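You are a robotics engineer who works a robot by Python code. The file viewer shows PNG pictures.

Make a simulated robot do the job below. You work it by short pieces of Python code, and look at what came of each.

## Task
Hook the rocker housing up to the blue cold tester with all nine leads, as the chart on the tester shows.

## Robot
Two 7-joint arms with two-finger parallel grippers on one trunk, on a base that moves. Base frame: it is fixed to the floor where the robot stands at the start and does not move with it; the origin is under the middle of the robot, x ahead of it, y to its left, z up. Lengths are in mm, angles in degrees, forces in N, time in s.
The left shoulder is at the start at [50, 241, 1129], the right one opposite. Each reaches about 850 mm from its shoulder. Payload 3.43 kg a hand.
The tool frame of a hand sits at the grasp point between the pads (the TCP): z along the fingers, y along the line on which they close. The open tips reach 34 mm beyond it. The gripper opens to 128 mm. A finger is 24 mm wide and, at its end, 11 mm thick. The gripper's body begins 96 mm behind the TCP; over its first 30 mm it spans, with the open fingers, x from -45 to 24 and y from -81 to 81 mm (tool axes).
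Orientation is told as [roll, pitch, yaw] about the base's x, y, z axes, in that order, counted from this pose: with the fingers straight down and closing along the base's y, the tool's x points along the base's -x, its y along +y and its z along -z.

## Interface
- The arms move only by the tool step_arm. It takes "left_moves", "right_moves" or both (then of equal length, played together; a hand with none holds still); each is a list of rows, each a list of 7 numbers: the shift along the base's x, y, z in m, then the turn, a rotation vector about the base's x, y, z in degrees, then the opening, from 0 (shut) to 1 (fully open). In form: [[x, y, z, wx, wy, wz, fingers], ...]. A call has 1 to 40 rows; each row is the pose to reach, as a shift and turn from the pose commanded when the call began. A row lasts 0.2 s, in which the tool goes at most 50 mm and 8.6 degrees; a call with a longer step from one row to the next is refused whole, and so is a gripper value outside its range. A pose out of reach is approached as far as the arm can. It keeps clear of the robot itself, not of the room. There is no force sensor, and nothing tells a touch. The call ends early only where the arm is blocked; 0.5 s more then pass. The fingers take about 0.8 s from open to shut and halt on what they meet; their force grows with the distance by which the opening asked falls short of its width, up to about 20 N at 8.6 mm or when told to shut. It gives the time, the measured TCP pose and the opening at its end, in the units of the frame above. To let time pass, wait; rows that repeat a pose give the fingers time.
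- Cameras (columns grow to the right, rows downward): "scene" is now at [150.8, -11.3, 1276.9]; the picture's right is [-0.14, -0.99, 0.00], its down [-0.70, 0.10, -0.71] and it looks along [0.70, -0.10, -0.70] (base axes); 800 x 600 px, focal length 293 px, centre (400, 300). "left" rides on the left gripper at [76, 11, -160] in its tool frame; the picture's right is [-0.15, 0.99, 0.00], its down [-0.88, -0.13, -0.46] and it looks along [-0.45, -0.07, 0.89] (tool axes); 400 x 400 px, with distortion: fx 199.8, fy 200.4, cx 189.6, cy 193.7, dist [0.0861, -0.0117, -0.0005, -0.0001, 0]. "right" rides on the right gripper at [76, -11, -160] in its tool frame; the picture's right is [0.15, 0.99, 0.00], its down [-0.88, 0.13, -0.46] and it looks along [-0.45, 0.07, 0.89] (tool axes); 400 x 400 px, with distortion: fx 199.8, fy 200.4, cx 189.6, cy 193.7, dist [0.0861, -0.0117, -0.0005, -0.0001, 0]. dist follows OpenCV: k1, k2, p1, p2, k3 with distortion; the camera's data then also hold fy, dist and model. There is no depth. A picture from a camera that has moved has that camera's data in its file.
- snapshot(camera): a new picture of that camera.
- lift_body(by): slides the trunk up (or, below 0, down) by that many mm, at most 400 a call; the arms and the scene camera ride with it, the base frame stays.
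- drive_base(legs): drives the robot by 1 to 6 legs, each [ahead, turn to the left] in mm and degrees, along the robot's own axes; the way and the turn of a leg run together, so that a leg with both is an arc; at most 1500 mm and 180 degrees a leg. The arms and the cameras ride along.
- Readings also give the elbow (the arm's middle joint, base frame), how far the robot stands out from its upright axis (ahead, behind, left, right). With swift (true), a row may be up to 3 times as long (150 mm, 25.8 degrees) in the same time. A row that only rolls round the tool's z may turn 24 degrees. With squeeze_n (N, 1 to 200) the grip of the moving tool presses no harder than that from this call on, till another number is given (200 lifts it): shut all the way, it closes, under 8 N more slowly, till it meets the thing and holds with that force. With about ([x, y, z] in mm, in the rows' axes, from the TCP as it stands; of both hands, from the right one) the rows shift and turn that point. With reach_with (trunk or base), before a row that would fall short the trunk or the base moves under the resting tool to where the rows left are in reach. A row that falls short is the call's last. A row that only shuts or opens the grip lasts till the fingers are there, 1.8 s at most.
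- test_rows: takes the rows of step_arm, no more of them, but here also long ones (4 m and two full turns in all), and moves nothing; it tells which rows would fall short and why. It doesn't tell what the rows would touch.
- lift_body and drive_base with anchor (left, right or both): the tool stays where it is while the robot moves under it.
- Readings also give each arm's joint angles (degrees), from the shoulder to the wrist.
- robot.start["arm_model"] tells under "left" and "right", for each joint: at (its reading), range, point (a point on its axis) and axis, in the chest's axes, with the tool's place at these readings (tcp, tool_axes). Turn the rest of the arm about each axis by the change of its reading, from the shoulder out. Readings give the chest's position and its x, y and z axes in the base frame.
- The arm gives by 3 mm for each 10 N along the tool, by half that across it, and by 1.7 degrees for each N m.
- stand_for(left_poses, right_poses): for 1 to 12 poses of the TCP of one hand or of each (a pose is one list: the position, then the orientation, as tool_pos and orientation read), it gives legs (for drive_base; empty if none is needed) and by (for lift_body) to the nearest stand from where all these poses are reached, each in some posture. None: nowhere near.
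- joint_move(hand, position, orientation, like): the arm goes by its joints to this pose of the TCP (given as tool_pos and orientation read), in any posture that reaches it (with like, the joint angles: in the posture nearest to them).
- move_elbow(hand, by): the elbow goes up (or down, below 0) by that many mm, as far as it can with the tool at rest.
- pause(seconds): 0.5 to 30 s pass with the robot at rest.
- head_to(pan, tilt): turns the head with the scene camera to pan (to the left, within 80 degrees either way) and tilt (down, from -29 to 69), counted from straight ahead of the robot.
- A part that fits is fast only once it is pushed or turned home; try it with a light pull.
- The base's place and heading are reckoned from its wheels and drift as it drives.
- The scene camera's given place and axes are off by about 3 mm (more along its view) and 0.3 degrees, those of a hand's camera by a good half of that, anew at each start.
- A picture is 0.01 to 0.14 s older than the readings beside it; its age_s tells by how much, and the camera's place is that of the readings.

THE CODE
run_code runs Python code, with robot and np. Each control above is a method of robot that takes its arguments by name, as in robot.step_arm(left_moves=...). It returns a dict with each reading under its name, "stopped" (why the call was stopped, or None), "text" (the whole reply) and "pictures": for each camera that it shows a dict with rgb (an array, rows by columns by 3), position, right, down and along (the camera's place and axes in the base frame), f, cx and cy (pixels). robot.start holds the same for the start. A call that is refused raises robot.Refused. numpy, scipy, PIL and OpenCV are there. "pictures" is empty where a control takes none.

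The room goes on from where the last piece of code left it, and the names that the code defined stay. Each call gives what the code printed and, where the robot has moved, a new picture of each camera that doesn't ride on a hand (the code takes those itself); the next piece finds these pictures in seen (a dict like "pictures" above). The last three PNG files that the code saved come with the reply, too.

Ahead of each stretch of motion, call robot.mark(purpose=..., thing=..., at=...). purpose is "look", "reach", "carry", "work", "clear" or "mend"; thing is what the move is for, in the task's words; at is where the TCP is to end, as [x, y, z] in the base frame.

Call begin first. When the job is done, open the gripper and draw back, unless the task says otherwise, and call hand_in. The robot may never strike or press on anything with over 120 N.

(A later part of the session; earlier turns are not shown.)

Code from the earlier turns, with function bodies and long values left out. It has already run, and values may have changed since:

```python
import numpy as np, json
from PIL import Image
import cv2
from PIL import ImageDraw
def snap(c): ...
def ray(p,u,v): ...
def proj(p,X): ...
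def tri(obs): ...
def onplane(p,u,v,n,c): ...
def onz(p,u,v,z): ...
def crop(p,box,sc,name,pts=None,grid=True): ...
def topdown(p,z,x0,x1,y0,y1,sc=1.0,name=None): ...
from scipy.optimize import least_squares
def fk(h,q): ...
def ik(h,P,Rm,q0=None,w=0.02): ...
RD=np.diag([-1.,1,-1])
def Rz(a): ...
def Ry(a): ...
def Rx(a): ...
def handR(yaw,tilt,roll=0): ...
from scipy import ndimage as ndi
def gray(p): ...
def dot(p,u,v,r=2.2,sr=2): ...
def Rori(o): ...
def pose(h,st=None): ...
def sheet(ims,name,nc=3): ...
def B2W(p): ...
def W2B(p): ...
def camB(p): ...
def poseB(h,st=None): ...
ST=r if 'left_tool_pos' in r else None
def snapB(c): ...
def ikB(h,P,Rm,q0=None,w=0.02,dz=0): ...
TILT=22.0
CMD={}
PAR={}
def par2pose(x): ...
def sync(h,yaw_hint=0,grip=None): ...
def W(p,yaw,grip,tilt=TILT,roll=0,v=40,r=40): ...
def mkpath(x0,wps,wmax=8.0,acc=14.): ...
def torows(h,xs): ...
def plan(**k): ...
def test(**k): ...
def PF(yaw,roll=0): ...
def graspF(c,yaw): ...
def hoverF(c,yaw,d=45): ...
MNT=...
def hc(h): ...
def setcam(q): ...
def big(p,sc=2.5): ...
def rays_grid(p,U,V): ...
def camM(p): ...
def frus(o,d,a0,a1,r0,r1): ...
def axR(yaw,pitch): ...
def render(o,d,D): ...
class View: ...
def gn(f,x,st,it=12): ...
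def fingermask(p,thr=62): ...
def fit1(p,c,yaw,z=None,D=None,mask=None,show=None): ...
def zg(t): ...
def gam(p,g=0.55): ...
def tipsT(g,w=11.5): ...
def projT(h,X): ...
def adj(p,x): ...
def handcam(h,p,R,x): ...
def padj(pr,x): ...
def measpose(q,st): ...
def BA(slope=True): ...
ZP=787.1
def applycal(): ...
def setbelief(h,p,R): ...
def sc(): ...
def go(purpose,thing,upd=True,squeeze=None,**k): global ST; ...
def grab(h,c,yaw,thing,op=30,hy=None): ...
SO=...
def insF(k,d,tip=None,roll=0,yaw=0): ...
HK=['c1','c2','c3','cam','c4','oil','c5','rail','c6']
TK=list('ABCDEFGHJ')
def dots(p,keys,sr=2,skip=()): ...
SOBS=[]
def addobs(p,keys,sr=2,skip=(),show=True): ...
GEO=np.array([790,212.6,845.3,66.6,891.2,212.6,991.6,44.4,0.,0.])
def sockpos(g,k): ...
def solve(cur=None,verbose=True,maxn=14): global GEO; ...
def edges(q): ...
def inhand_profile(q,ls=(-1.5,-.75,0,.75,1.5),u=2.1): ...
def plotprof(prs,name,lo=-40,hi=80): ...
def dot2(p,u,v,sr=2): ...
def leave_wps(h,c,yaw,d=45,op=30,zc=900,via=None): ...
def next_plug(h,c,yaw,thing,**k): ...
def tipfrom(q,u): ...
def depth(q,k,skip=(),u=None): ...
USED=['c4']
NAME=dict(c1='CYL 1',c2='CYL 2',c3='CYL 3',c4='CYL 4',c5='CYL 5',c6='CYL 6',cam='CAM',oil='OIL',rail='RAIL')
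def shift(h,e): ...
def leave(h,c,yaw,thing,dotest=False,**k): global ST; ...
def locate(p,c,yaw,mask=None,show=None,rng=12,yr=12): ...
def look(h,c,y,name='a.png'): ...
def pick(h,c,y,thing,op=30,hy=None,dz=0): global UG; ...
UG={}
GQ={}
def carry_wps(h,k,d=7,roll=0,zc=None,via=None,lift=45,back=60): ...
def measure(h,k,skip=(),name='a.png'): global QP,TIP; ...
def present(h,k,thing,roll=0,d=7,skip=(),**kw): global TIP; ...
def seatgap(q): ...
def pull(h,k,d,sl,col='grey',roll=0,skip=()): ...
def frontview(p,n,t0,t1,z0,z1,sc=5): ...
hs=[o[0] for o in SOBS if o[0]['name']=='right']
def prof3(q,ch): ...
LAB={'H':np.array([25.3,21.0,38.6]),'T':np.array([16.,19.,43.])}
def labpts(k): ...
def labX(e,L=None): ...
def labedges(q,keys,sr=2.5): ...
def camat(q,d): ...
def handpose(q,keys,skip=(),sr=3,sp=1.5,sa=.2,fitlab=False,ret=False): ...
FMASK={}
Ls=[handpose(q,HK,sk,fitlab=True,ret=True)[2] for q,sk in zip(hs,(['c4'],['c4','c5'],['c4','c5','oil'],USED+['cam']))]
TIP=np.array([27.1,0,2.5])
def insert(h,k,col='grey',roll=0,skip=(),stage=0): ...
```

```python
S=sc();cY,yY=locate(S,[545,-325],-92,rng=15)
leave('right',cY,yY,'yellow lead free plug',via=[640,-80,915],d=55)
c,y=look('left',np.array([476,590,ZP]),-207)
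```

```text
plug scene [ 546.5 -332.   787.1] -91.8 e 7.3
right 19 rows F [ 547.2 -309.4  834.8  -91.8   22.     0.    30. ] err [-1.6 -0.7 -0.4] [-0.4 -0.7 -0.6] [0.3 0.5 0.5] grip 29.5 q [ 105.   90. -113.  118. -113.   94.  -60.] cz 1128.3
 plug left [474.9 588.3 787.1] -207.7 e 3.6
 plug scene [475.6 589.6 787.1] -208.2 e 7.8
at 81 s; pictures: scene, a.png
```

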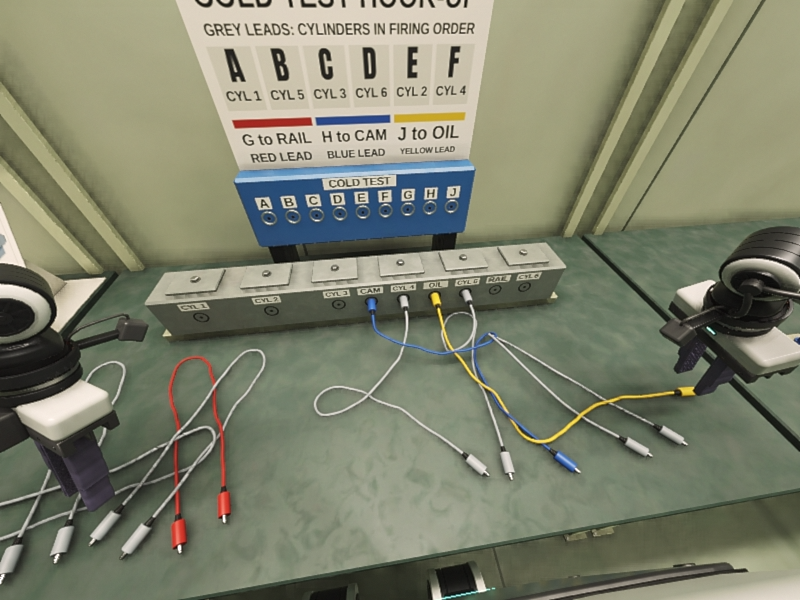

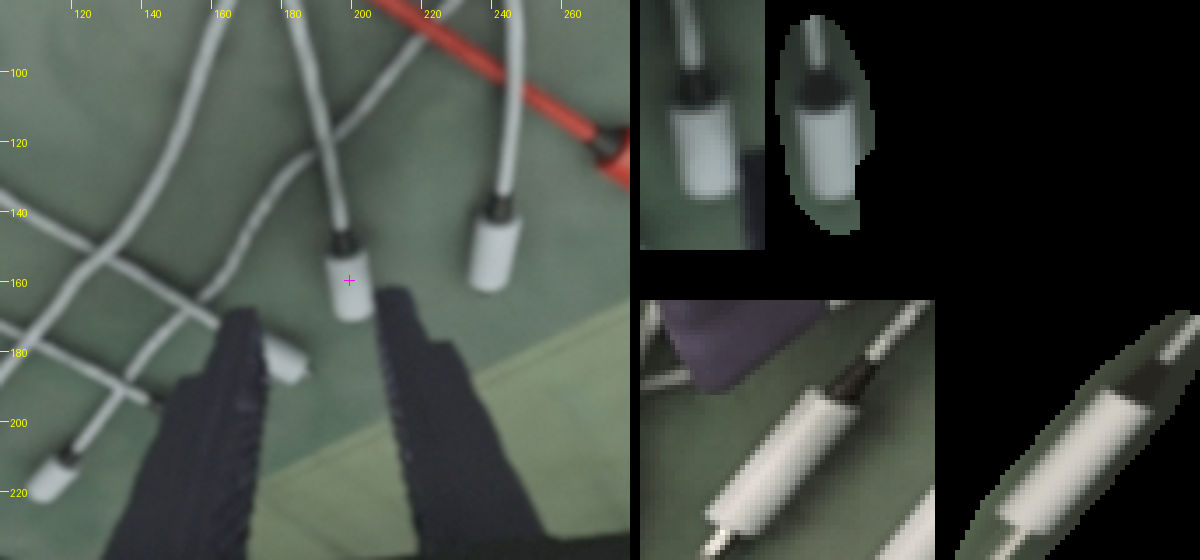

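```python
TL={'right':-0.2,'left':0.}
def tipfrom(q,u,quiet=False):
    h=q['name'];ca,_,cu=(RD.T@Ry(TILT)).T@(MNT[h][0]-[0,0,34]);j,f=edges(q)
    af=(f-ca)*(cu-u-7.2)/(cu-2.1)+ca-.75; aj=(j-ca)*(cu-u-1.7)/(cu-2.1)+ca+37.9
    if not quiet: print('  edges',j,f,'front from',round(af,2),round(aj,2))
    return np.array([(af+aj)/2+10,TL[h],u])
def measure(h,k,skip=(),name='a.png'):
    global TIP,QP
    q=hc(h);QP=q;keys=HK if k in HK else TK
    r=handpose(q,keys,[k]+list(skip)+USED,ret=True)
    if r is None: print('NO POSE');cam=q
    else: setbelief(h,*r[0]);cam=r[1]
    TIP=tipfrom(q,UG[h]);print('  grasp edges',edges(GQ[h]),'tip - socket',np.round(PAR[h][:3]+PF(PAR[h][3],PAR[h][5])@TIP-SO[k],2))
    a=crop(gam(q,.8),(10,100,370,260),3.2,None,proj(cam,[SO[x] for x in keys]));b=crop(gam(q,.8),(155,145,225,230),6,None,proj(cam,SO[k]))
    im=Image.new('RGB',(a.width+b.width,a.height));im.paste(a,(0,0));im.paste(b,(a.width,0));im.save(name)
if pick('left',c+[.2,.4,0],y,'grey lead plug',op=28): present('left','c3','grey lead plug to CYL 3',lift=60,via=[[590,440,900]],d=8)
```

```text
left 6 rows F [ 476.9  587.8  783.8 -207.7   22.     0.     0. ] err [-1.5  0.   0.4] [-0.7  1.3  0.1] [-0.   0.1 -0.1] grip 14.0 q [  73.   72.  -90.  121.   85. -100. -158.] cz 1128.3
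  edges -20.42 23.9 front from 13.95 15.25
  u 3.08 front planned 15.1 seen 14.6 -> u 2.93
  edges -20.42 23.9 front from 14.12 15.38
left 35 rows F [753.8 277.8 846.    0.   22.    0.    0. ] err [-0.2 -2.3  1.3] [-0.2 -2.  -0.4] [-0.4 -0.   0.1] grip 14.0 q [ 86.  22. -90.  96.  65. -82.  76.] cz 1126.9
  cam dev [ 0.5  -0.24 -0.08 -0.15 -0.08  0.23] F dev [ 0.54 -0.28 -0.06] ['c2'] 62 edges rms 0.19 cost 9.1 
  edges -20.31 23.99 front from 14.2 15.49
  grasp edges [-20.42  23.9 ] tip - socket [-7.52 -1.88  0.27]
at 90 s; pictures: scene, a.png
```

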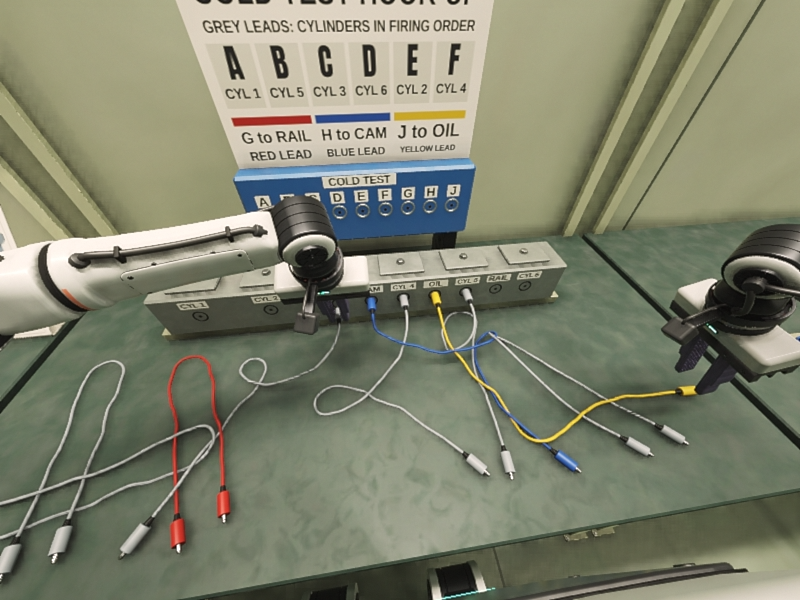

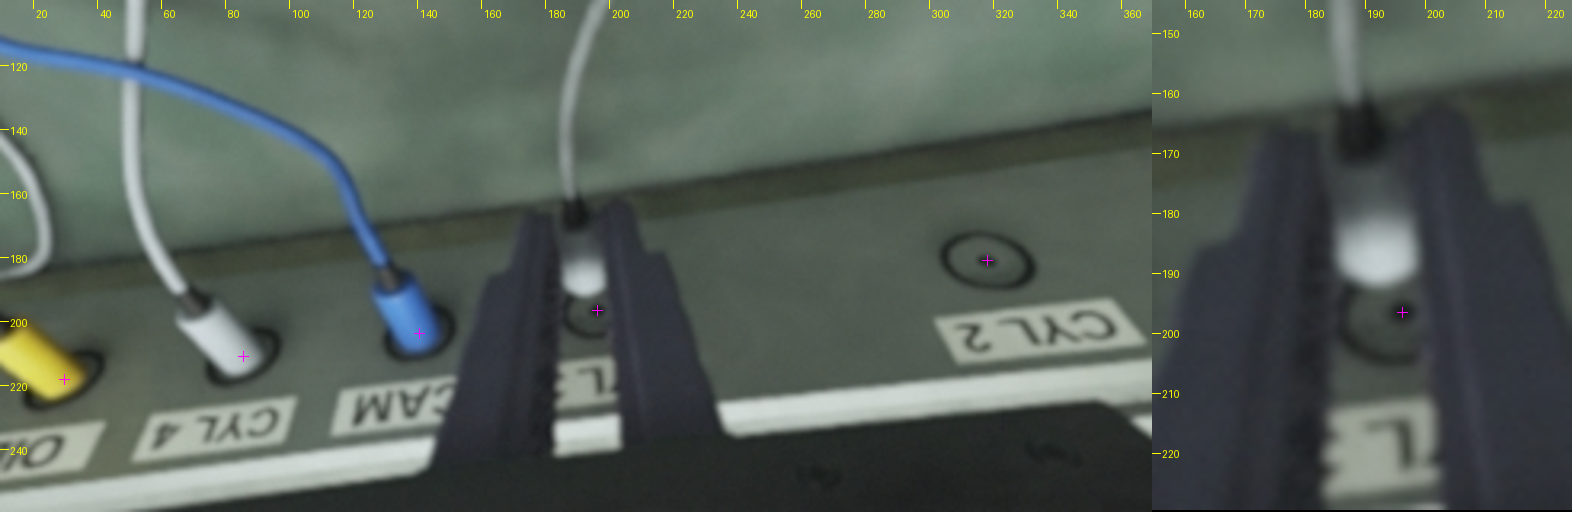

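```python
def latoff(q,u):
    h=q['name'];Rp=RD.T@Ry(TILT);j,f=edges(q);ll=np.arange(-11,11.01,.25);pf=[]
    for a in(f-9,f-8,f-7):
        uv=projT(h,np.array([0,0,34])+np.stack([np.full_like(ll,a),ll,np.full_like(ll,2.1)],1)@Rp.T)
        pf.append(ndi.map_coordinates(q['rgb'].astype(float).max(2),[uv[:,1],uv[:,0]],order=3))
    g=np.gradient(ndi.gaussian_filter1d(np.mean(pf,0),2));return round((ll[g.argmax()]+ll[g.argmin()])/2,2),round(ll[g.argmin()]-ll[g.argmax()],2)
print([latoff(q,2.5) for q in hs],latoff(QP,2.9),latoff(GQ['left'],2.9))
insert('left','c3')
```

```text
[(np.float64(1.0), np.float64(13.0)), (np.float64(0.75), np.float64(12.5)), (np.float64(0.88), np.float64(12.75)), (np.float64(0.75), np.float64(12.5))] (np.float64(-0.88), np.float64(14.25)) (np.float64(-0.88), np.float64(14.25))
left 4 rows F [767.8 277.8 846.    0.   22.    0.    0. ] err [-2.6 -1.1  0.7] [-1.2 -0.3  0. ] [0.3 0.2 0. ] grip 14.0 q [ 86.  21. -90.  92.  65. -82.  73.] cz 1126.9
  cam dev [ 0.6  -0.12 -0.27 -0.14 -0.07  0.15] F dev [-2.09 -0.01 -0.3 ] ['c2'] 59 edges rms 0.18 cost 6.9 
  edges -20.94 24.54 front from 14.72 14.87
  => tip - socket [ 3.87  0.06 -0.36] slip -0.05
left 3 rows F [778.8 277.8 846.    0.   22.    0.    0. ] err [-6.2  0.1  0.6] [-6.6 -0.2 -0.6] [ 0.3  0.7 -0.1] grip 14.0 q [ 86.  20. -90.  90.  66. -82.  71.] cz 1125.3
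  cam dev [ 0.32 -0.02  0.19 -0.14 -0.06  0.13] F dev [-6.25  0.07  0.05] ['c2'] 58 edges rms 0.19 cost 8.0 
  edges -21.07 24.42 front from 14.61 14.74
  => tip - socket [10.61  0.08 -0.23] slip -0.17
  gap 17.13
left 2 rows F [770.5 277.8 846.    0.   22.    0.    0. ] err [1.6 0.1 0.1] [ 1.   0.6 -0.5] [ 0.  -0.2 -0. ] grip 14.0 q [ 86.  20. -90.  91.  65. -82.  72.] cz 1125.7
  cam dev [ 1.97  0.07 -0.34  0.01 -0.08  0.04] F dev [ 2.12  0.08 -0.28] ['c2'] 60 edges rms 0.19 cost 9.0 
  edges -21.13 24.49 front from 14.67 14.68
  => tip - socket [10.72  0.1  -0.16] slip -0.17
  gap 17.57
HOLDS
at 93 s; pictures: scene, a.png
```

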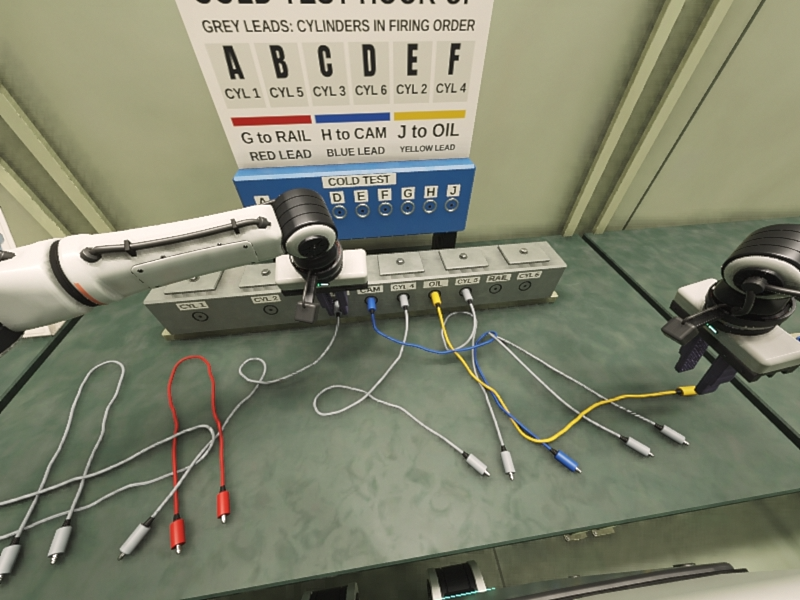

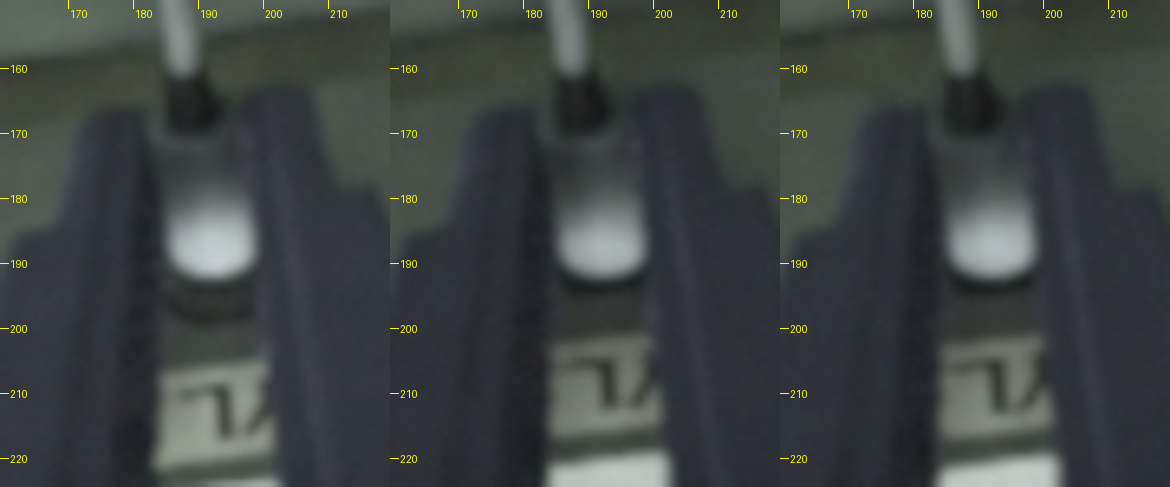

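```python
TIP=np.array([26,0,2.8])
for ro in(-25,-30,-35,-40):
    print(ro,end=' ');test(left=[W([620,200,900],0,0,roll=ro/2),W(insF('rail',60,roll=ro),0,0,roll=ro),W(insF('rail',-22,roll=ro),0,0,roll=ro)])
    Rm=handR(0,TILT,ro);q,e=ikB('left',insF('rail',-18,roll=ro)-34*Rm[:,2],Rm,ST['left_joint angles']);print(np.round(q),round(e,1))
S=sc();c,y=locate(S,[479,441],-163,rng=9)
leave('left',c,y,'red lead plug')
c,y=look('left',c,y)
```

```text
-25 15 rows: left hand would fall short: row 12, 13, 14, 15 (row 12: the arm would meet the robot's body; short by 7.0 mm and 0.0 degrees; no clear posture reaches the last pose from here; it does with the tool turned by [-14.0, 2.0, -5.0] degrees about the base axes; with reach_with the robot looks for a place from which the rows are in reach)
[ 81. -20. -90.  48.  68. -54.  77.] 15.4
-30 15 rows: left hand would fall short: row 13, 14, 15 (row 13: the arm would meet the robot's body; short by 8.0 mm and 0.0 degrees; no clear posture reaches the last pose from here; it does with the base 100.0 mm ahead and 0.0 to the left; it does with the tool turned by [-14.0, 2.0, -5.0] degrees about the base axes; with reach_with the robot looks for a place from which the rows are in reach)
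[ 81. -20. -90.  46.  70. -51.  76.] 3.6
-35 15 rows: every row is in reach
[ 76. -17. -83.  50.  63. -50.  76.] 0.0
-40 15 rows: every row is in reach
[ 73. -14. -82.  54.  62. -46.  78.] 0.0
 plug scene [478.6 439.1 787.1] -161.3 e 8.1
left 24 rows F [ 496.4  445.2  825.5 -161.3   22.     0.    30. ] err [2.  0.6 1.2] [ 2.3  2.3 -1.2] [-0.4 -0.1 -0.1] grip 30.2 q [  77.   60.  -85.  119.  103.  -93. -103.] cz 1129.3
 plug left [479.  439.4 787.1] -162.1 e 3.0
 plug scene [478.4 439.1 787.1] -161.0 e 8.3
at 99 s; pictures: scene, a.png
```

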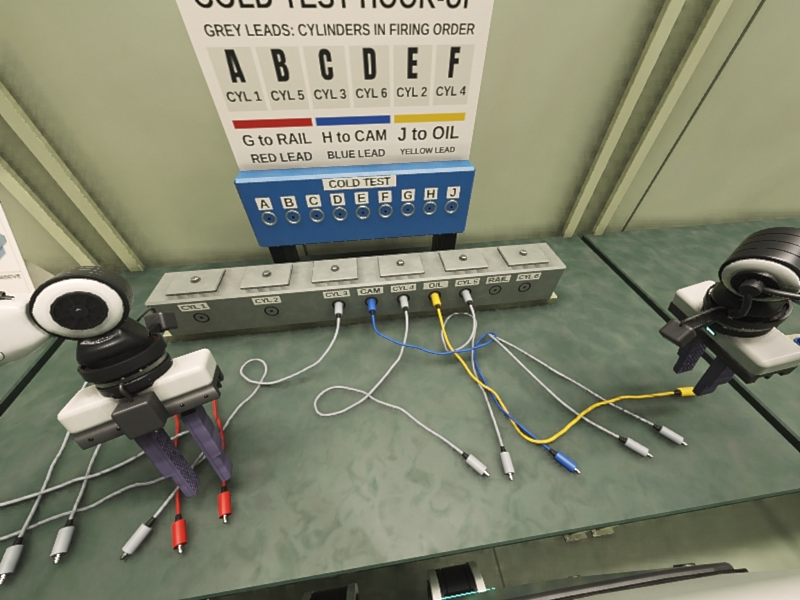

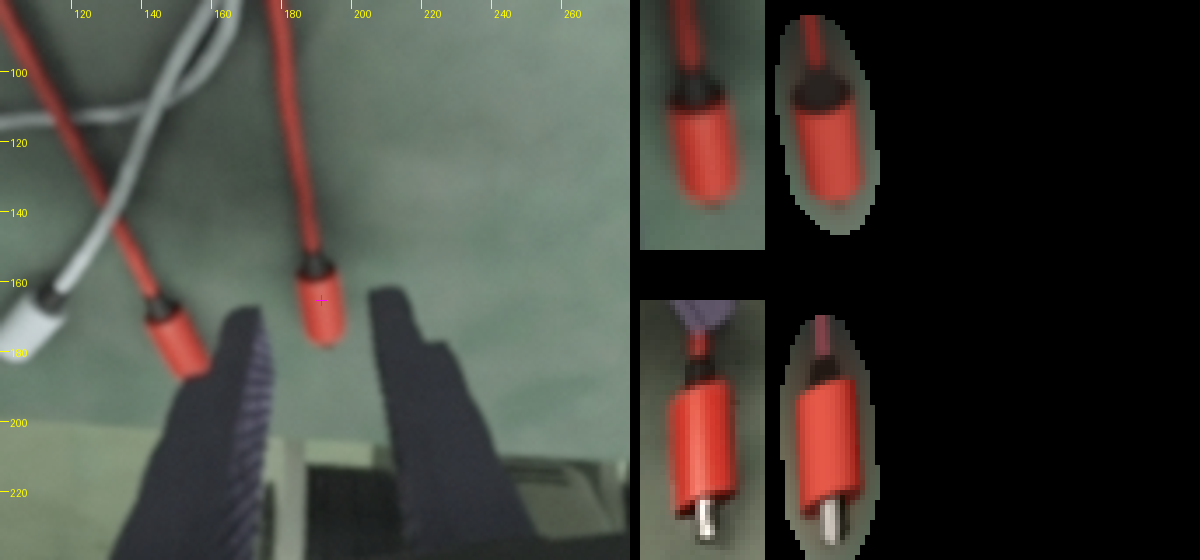

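```python
if pick('left',c,y,'red lead plug',op=28):
    TIP=tipfrom(GQ['left'],UG['left']);w=carry_wps('left','rail',8,-38,lift=60,via=[[610,210,915]])
    xs=plan(left=w)['left'];st=int(np.ceil(len(xs)/40));r=robot.test_rows(left_moves=torows('left',xs[::-1][::st][::-1]));print(r['text'])
    if 'every row' in r['text']:
        if go('carry','red lead plug to RAIL',left=w): measure('left','rail')
```

```text
left 6 rows F [ 480.9  440.   783.8 -162.1   22.     0.     0. ] err [-0.8 -2.4  2.3] [-1.6 -1.7 -0.7] [-0.2  0.1 -0.3] grip 13.6 q [  71.   60.  -87.  121.   97.  -88. -103.] cz 1129.3
  edges -20.39 24.09 front from 14.66 15.68
  u 2.61 front planned 14.67 seen 15.17 -> u 2.76
  edges -20.39 24.09 front from 14.49 15.55
every row is in reach
left 29 rows F [754.6 -54.3 846.8   0.   22.  -38.    0. ] err [-1.9  1.5  1.5] [-1.6  2.9  0.4] [-0.3  0.1 -0.3] grip 13.6 q [ 82. -11. -96.  62.  68. -42.  90.] cz 1129.6
  cam dev [ 0.6   0.04 -0.51 -0.05  0.05  0.06] F dev [ 0.6   0.03 -0.51] ['c6'] 20 edges rms 0.18 cost 2.2 
  edges -19.99 25.14 front from 15.49 15.95
  grasp edges [-20.39  24.09] tip - socket [-8.08  1.55  0.23]
at 108 s; pictures: scene, a.png
```

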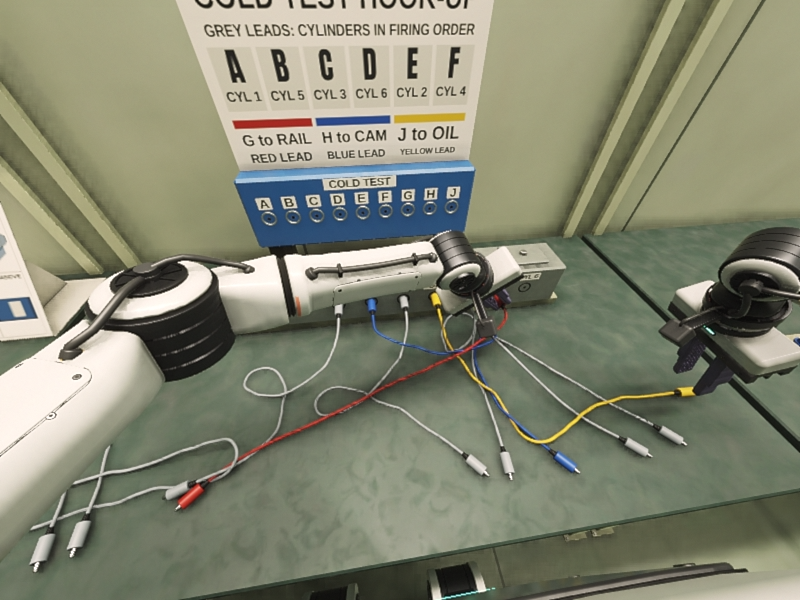

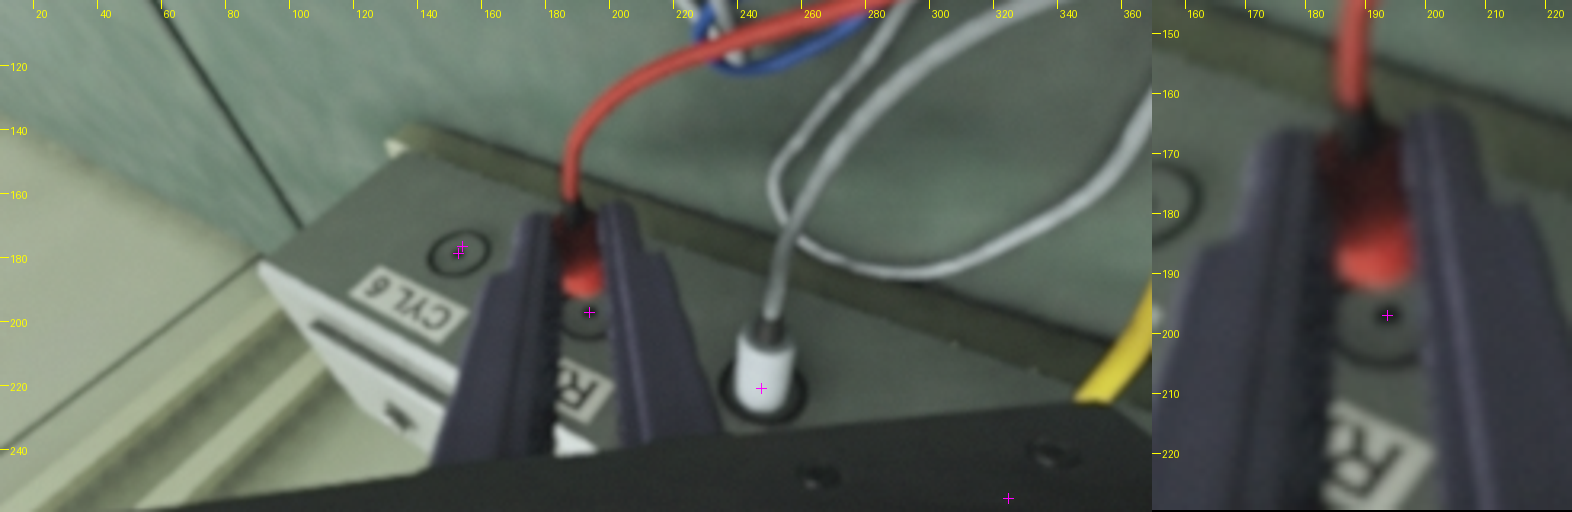

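```python
setbelief('left',*handpose(QP,HK,USED,sp=.7));print(PAR['left'][:3]+PF(0,-38)@TIP-SO['rail'])
insert('left','rail','red',roll=-38)
```

```text
cam dev [ 0.44  0.08 -0.42 -0.03  0.03  0.1 ] F dev [ 0.46  0.09 -0.41] ['rail', 'c6'] 20 edges rms 0.18 cost 2.9 
[-8.216  1.606  0.326]
left 4 rows F [767.9 -54.3 846.8   0.   22.  -38.    0. ] err [-2.3 -0.2 -0.2] [-4.   1.1 -0.6] [ 0.5  0.2 -0.2] grip 13.6 q [ 81. -13. -95.  57.  71. -42.  85.] cz 1129.6
  cam dev [ 0.79 -1.07 -0.53 -0.09  0.04  0.07] F dev [-1.64 -0.94 -0.71] ['c6'] 20 edges rms 0.18 cost 2.5 
  edges -21.08 25.44 front from 15.77 14.87
  => tip - socket [ 3.98 -1.02 -0.79] slip -0.39
left 3 rows F [778.9 -54.3 846.8   0.   22.  -38.    0. ] err [-7.4 -0.5  0.4] [-5.3 -0.1  0.7] [ 0.5  0.7 -0.5] grip 13.6 q [ 81. -15. -94.  53.  73. -43.  81.] cz 1129.9
  cam dev [ 1.36 -0.7  -0.25  0.04  0.04  0.11] F dev [-6.49 -0.52 -0.61] ['c6'] 22 edges rms 0.23 cost 3.8 
  edges -21.23 25.64 front from 15.96 14.73
  => tip - socket [10.18 -0.7  -0.93] slip -0.37
  gap 28.27
left 2 rows F [770.4 -54.3 846.8   0.   22.  -38.    0. ] err [ 0.8 -1.1  0.1] [ 0.4 -0.1 -1.3] [ 0.3 -0.1 -0.1] grip 13.6 q [ 83. -14. -96.  55.  73. -41.  84.] cz 1127.7
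  cam dev [ 1.78 -0.77 -0.74 -0.01  0.03  0.11] F dev [ 1.8  -0.62 -0.84] ['c6'] 21 edges rms 0.16 cost 3.4 
  edges -21.32 25.54 front from 15.87 14.64
  => tip - socket [ 9.89 -0.62 -0.83] slip -0.47
  gap 28.93
HOLDS
at 110 s; pictures: scene, a.png
```

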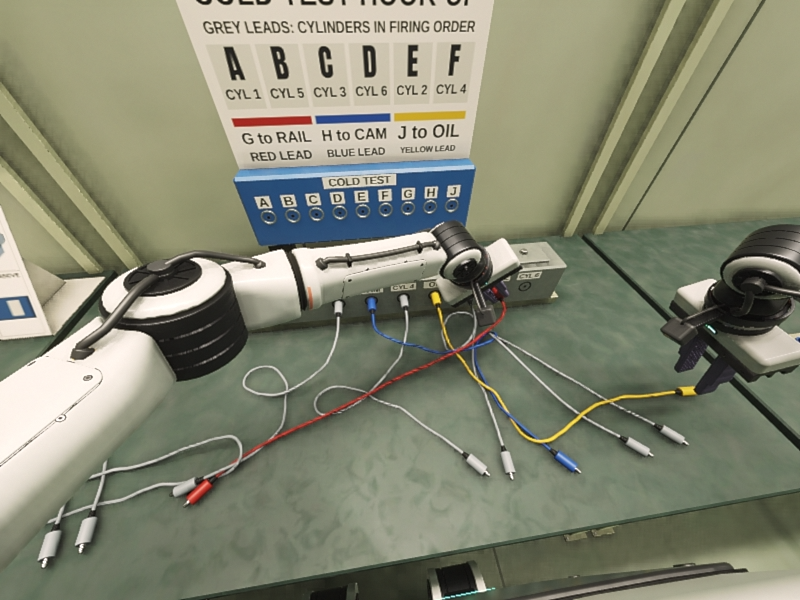

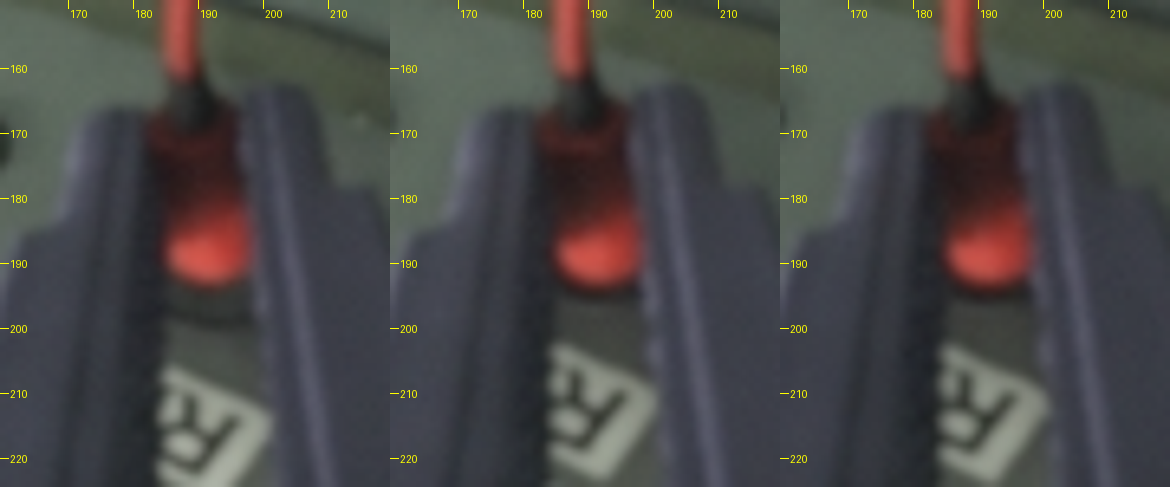

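```python
def leave_wps(h,c,yaw,d=45,op=30,zc=900,via=None,bk=(-45,0,12)):
    x=PAR[h].copy();R=handR(*x[3:6]);x[6]=28
    a=x[:3]-38*R[:,2];Hv=hoverF(c,yaw,d);H2=hoverF(c,yaw,d+35)
    b=a+np.array(bk,float)
    wps=[W(a,x[3],28,roll=x[5],v=25,r=20),W(b,yaw*0.06,op,roll=x[5]*.9,r=30)]
    mid=np.r_[(b[:2]+H2[:2])/2,max(zc,(b[2]+H2[2])/2)] if via is None else np.array(via,float)
    wps+=[W(mid,yaw*.53,op,roll=x[5]*.3,r=120),W(H2,yaw*.97,op,r=25),W(Hv,yaw,op,v=20)]
    return np.vstack([x,mkpath(x,wps)])
def reachable(h,xs):
    st=int(np.ceil(len(xs)/40));r=robot.test_rows(**{h+'_moves':torows(h,xs[::-1][::st][::-1])})
    if 'every row' not in r['text']: print(r['text']);return False
    return True
def leave(h,c,yaw,thing,**k):
    global ST
    xs=leave_wps(h,c,yaw,**k)
    if not reachable(h,xs): return False
    robot.mark(purpose='clear',thing='seated plug',at=[round(float(a),1) for a in B2W(CMD[h][0])])
    r=robot.step_arm(**{h+'_moves':[[0,0,0,0,0,0,28/128.]]});PAR[h][6]=28
    return go('reach',thing,**{h:xs[1:]})
c=np.array([525,752,ZP]);y=98
if leave('left',c,y,'sideways grey lead plug',d=65,bk=(-40,35,15),via=[620,350,920]):
    q=hc('left');S=sc();sheet([big(q,2),topdown(q,784,400,680,560,840,2.85)],'a.png');topdown(S,783,400,800,150,800,2.4,'b.png')
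```

```text
left 24 rows F [528.7 725.9 844.1  98.   22.    0.   30. ] err [-0.7 -2.5  0.1] [ 1.9 -1.4 -1.7] [ 0.2  0.3 -0.1] grip 29.5 q [ 101.   88. -108.  121.   70.  -99.  131.] cz 1127.3
at 116 s; pictures: scene, a.png, b.png
```

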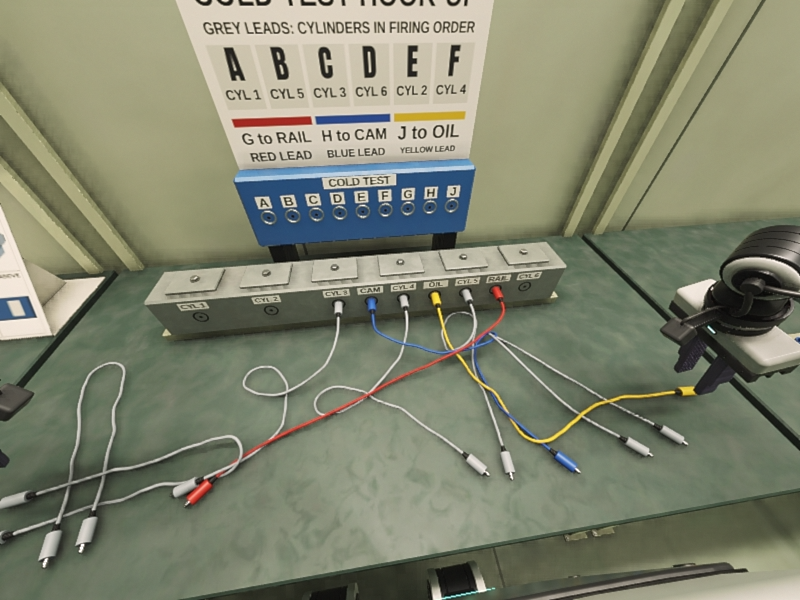

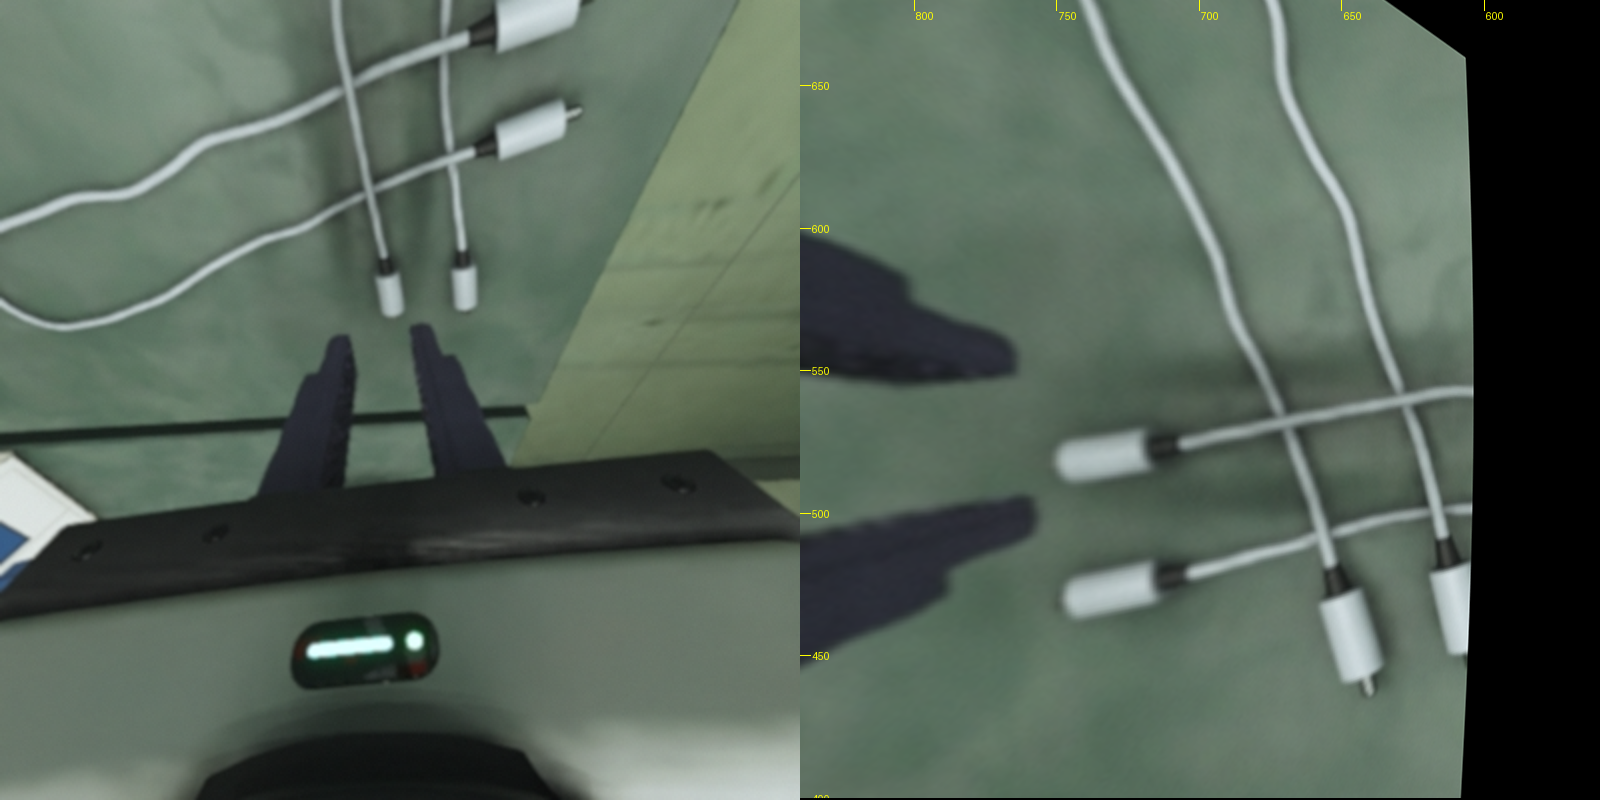

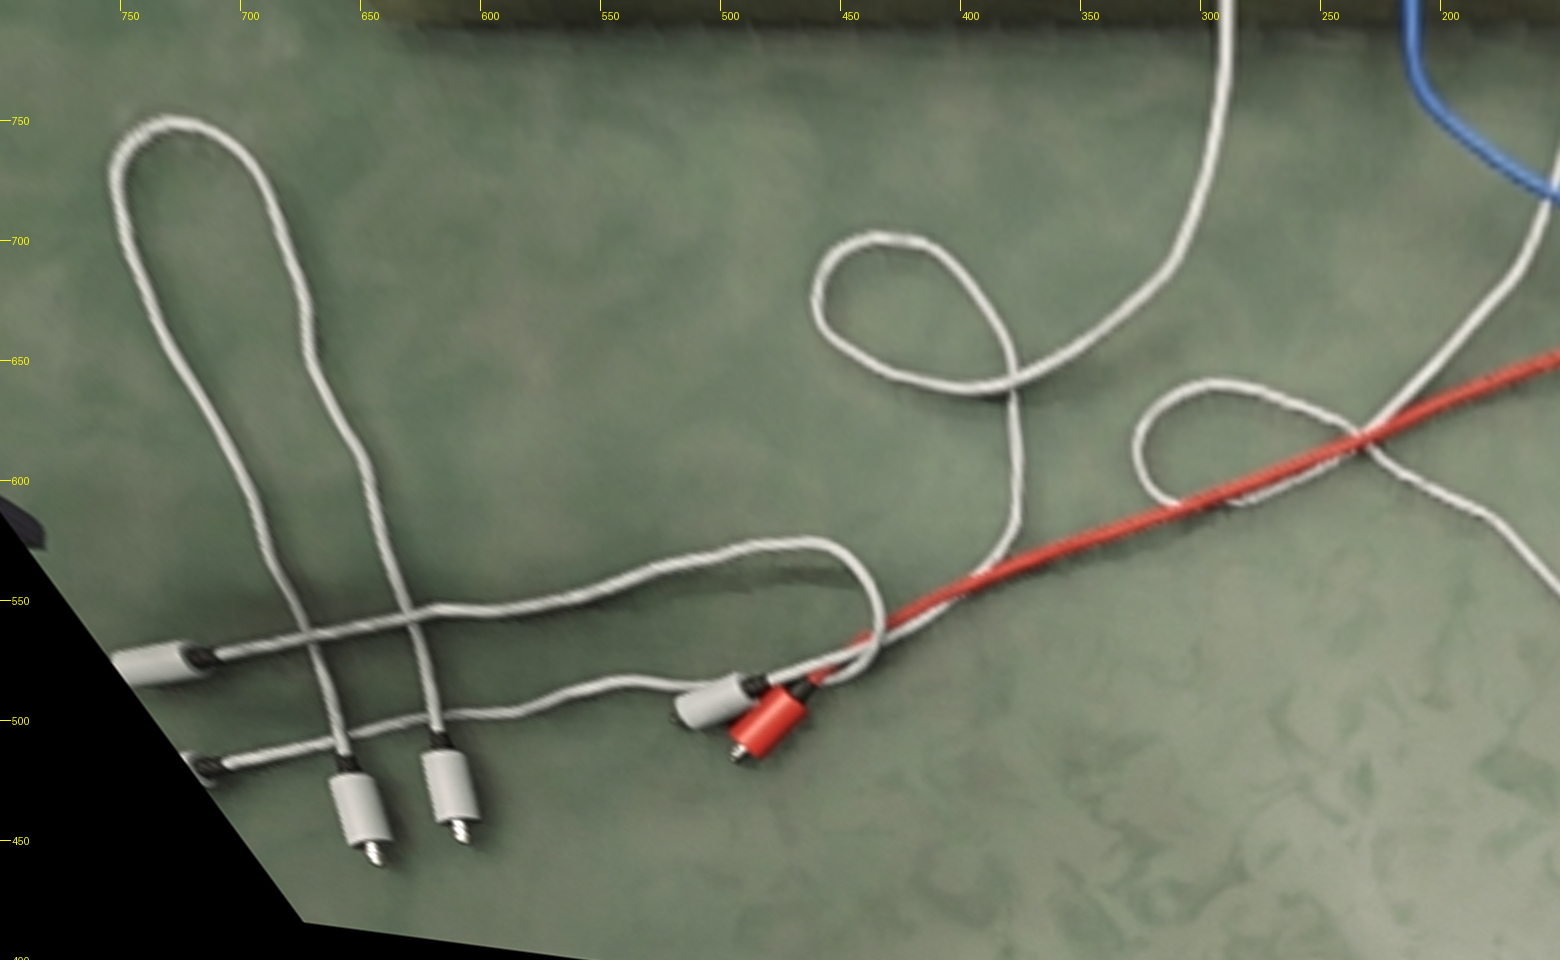

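```python
c,y=look('left',np.array([521,730,ZP]),99)
if pick('left',c,y,'sideways grey lead plug',op=28):
    p=PAR['left'][:3]
    w=[W(p+[0,5,60],y,0,v=25,r=30),W([545,775,985],75,0,v=30)]
    if reachable('left',plan(left=w)['left']): go('carry','grey lead plug to CYL 2, lifting it clear of the pile',left=w)
S=sc();crop(S,(0,330,330,590),4.5,'b.png');
```

```text
plug left [520.9 727.3 787.1] 99.6 e 2.6
 plug scene [522.4 727.5 787.1] 99.7 e 4.5
left 6 rows F [521.2 725.4 783.8  99.6  22.    0.    0. ] err [-1.2 -1.1  0.6] [ 0.1 -0.3 -0.6] [-0.4 -0.1 -0.1] grip 13.7 q [  94.   87. -112.  120.   65.  -89.  136.] cz 1127.3
  edges -18.58 26.77 front from 16.41 16.88
  u 3.3 front planned 16.7 seen 16.65 -> u 3.29
left 9 rows F [545. 775. 985.  75.  22.   0.   0.] err [-0.7 -0.1  0.6] [-0.1  0.3 -1.5] [ 0.  -0.2  0.3] grip 13.6 q [ 109.   94.  -86.  116.   75. -112.   90.] cz 1127.3
at 120 s; pictures: scene, a.png, b.png
```

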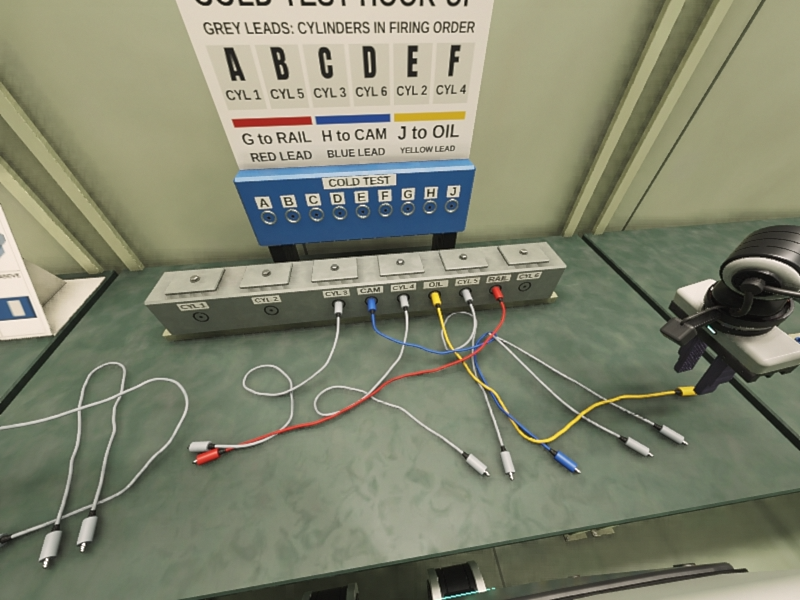

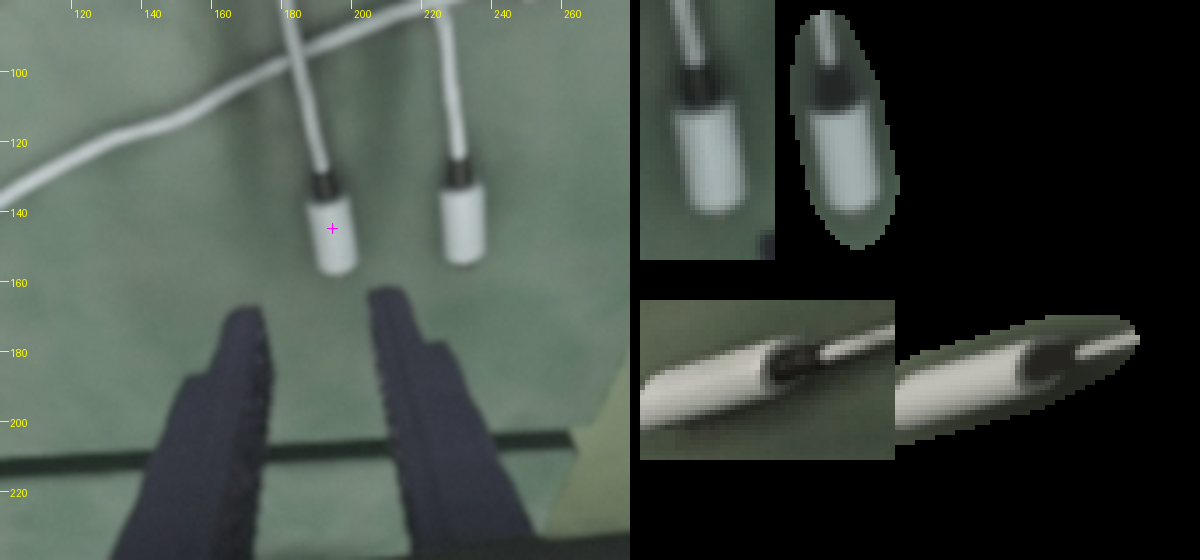

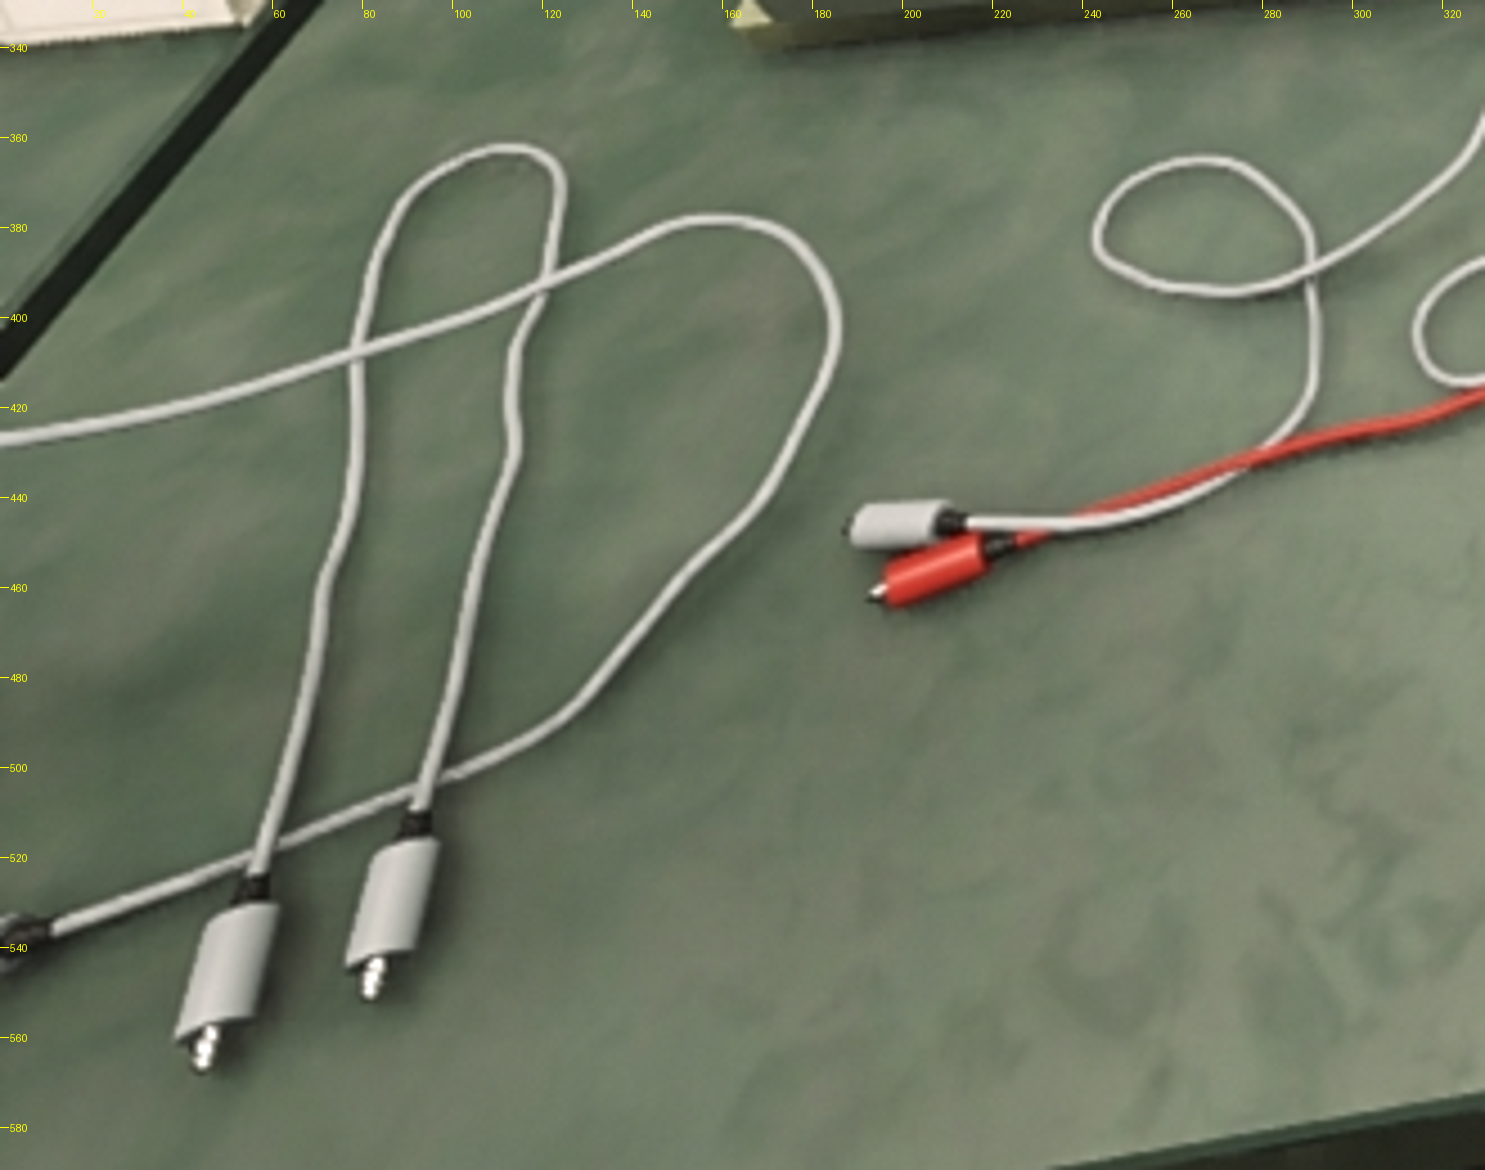

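```python
TIP=tipfrom(GQ['left'],UG['left']);E=insF('c2',8)
w=[W([700,590,935],35,0,r=100),W(E+[-72,0,12],0,0,r=35),W(E+[-24,0,0],0,0,v=20,r=12),W(E,0,0,v=6)]
if reachable('left',plan(left=w)['left']):
    if go('carry','grey lead plug to CYL 2',left=w): measure('left','c2')
```

```text
edges -18.58 26.77 front from 16.43 16.89
left 18 rows F [751.5 409.9 845.7   0.   22.    0.    0. ] err [ 2.  -0.5  1. ] [ 3.2 -0.5  0.7] [-0.2  0.1  0. ] grip 13.6 q [ 90.  44. -96. 105.  69. -75.  65.] cz 1125.6
  cam dev [-0.08  0.71 -0.72 -0.01  0.01  0.18] F dev [-0.09  0.75 -0.72] ['c1'] 48 edges rms 0.18 cost 5.8 
  edges -18.76 27.29 front from 16.92 16.72
  grasp edges [-18.58  26.77] tip - socket [-6.03  0.39 -0.09]
at 126 s; pictures: scene, a.png
```

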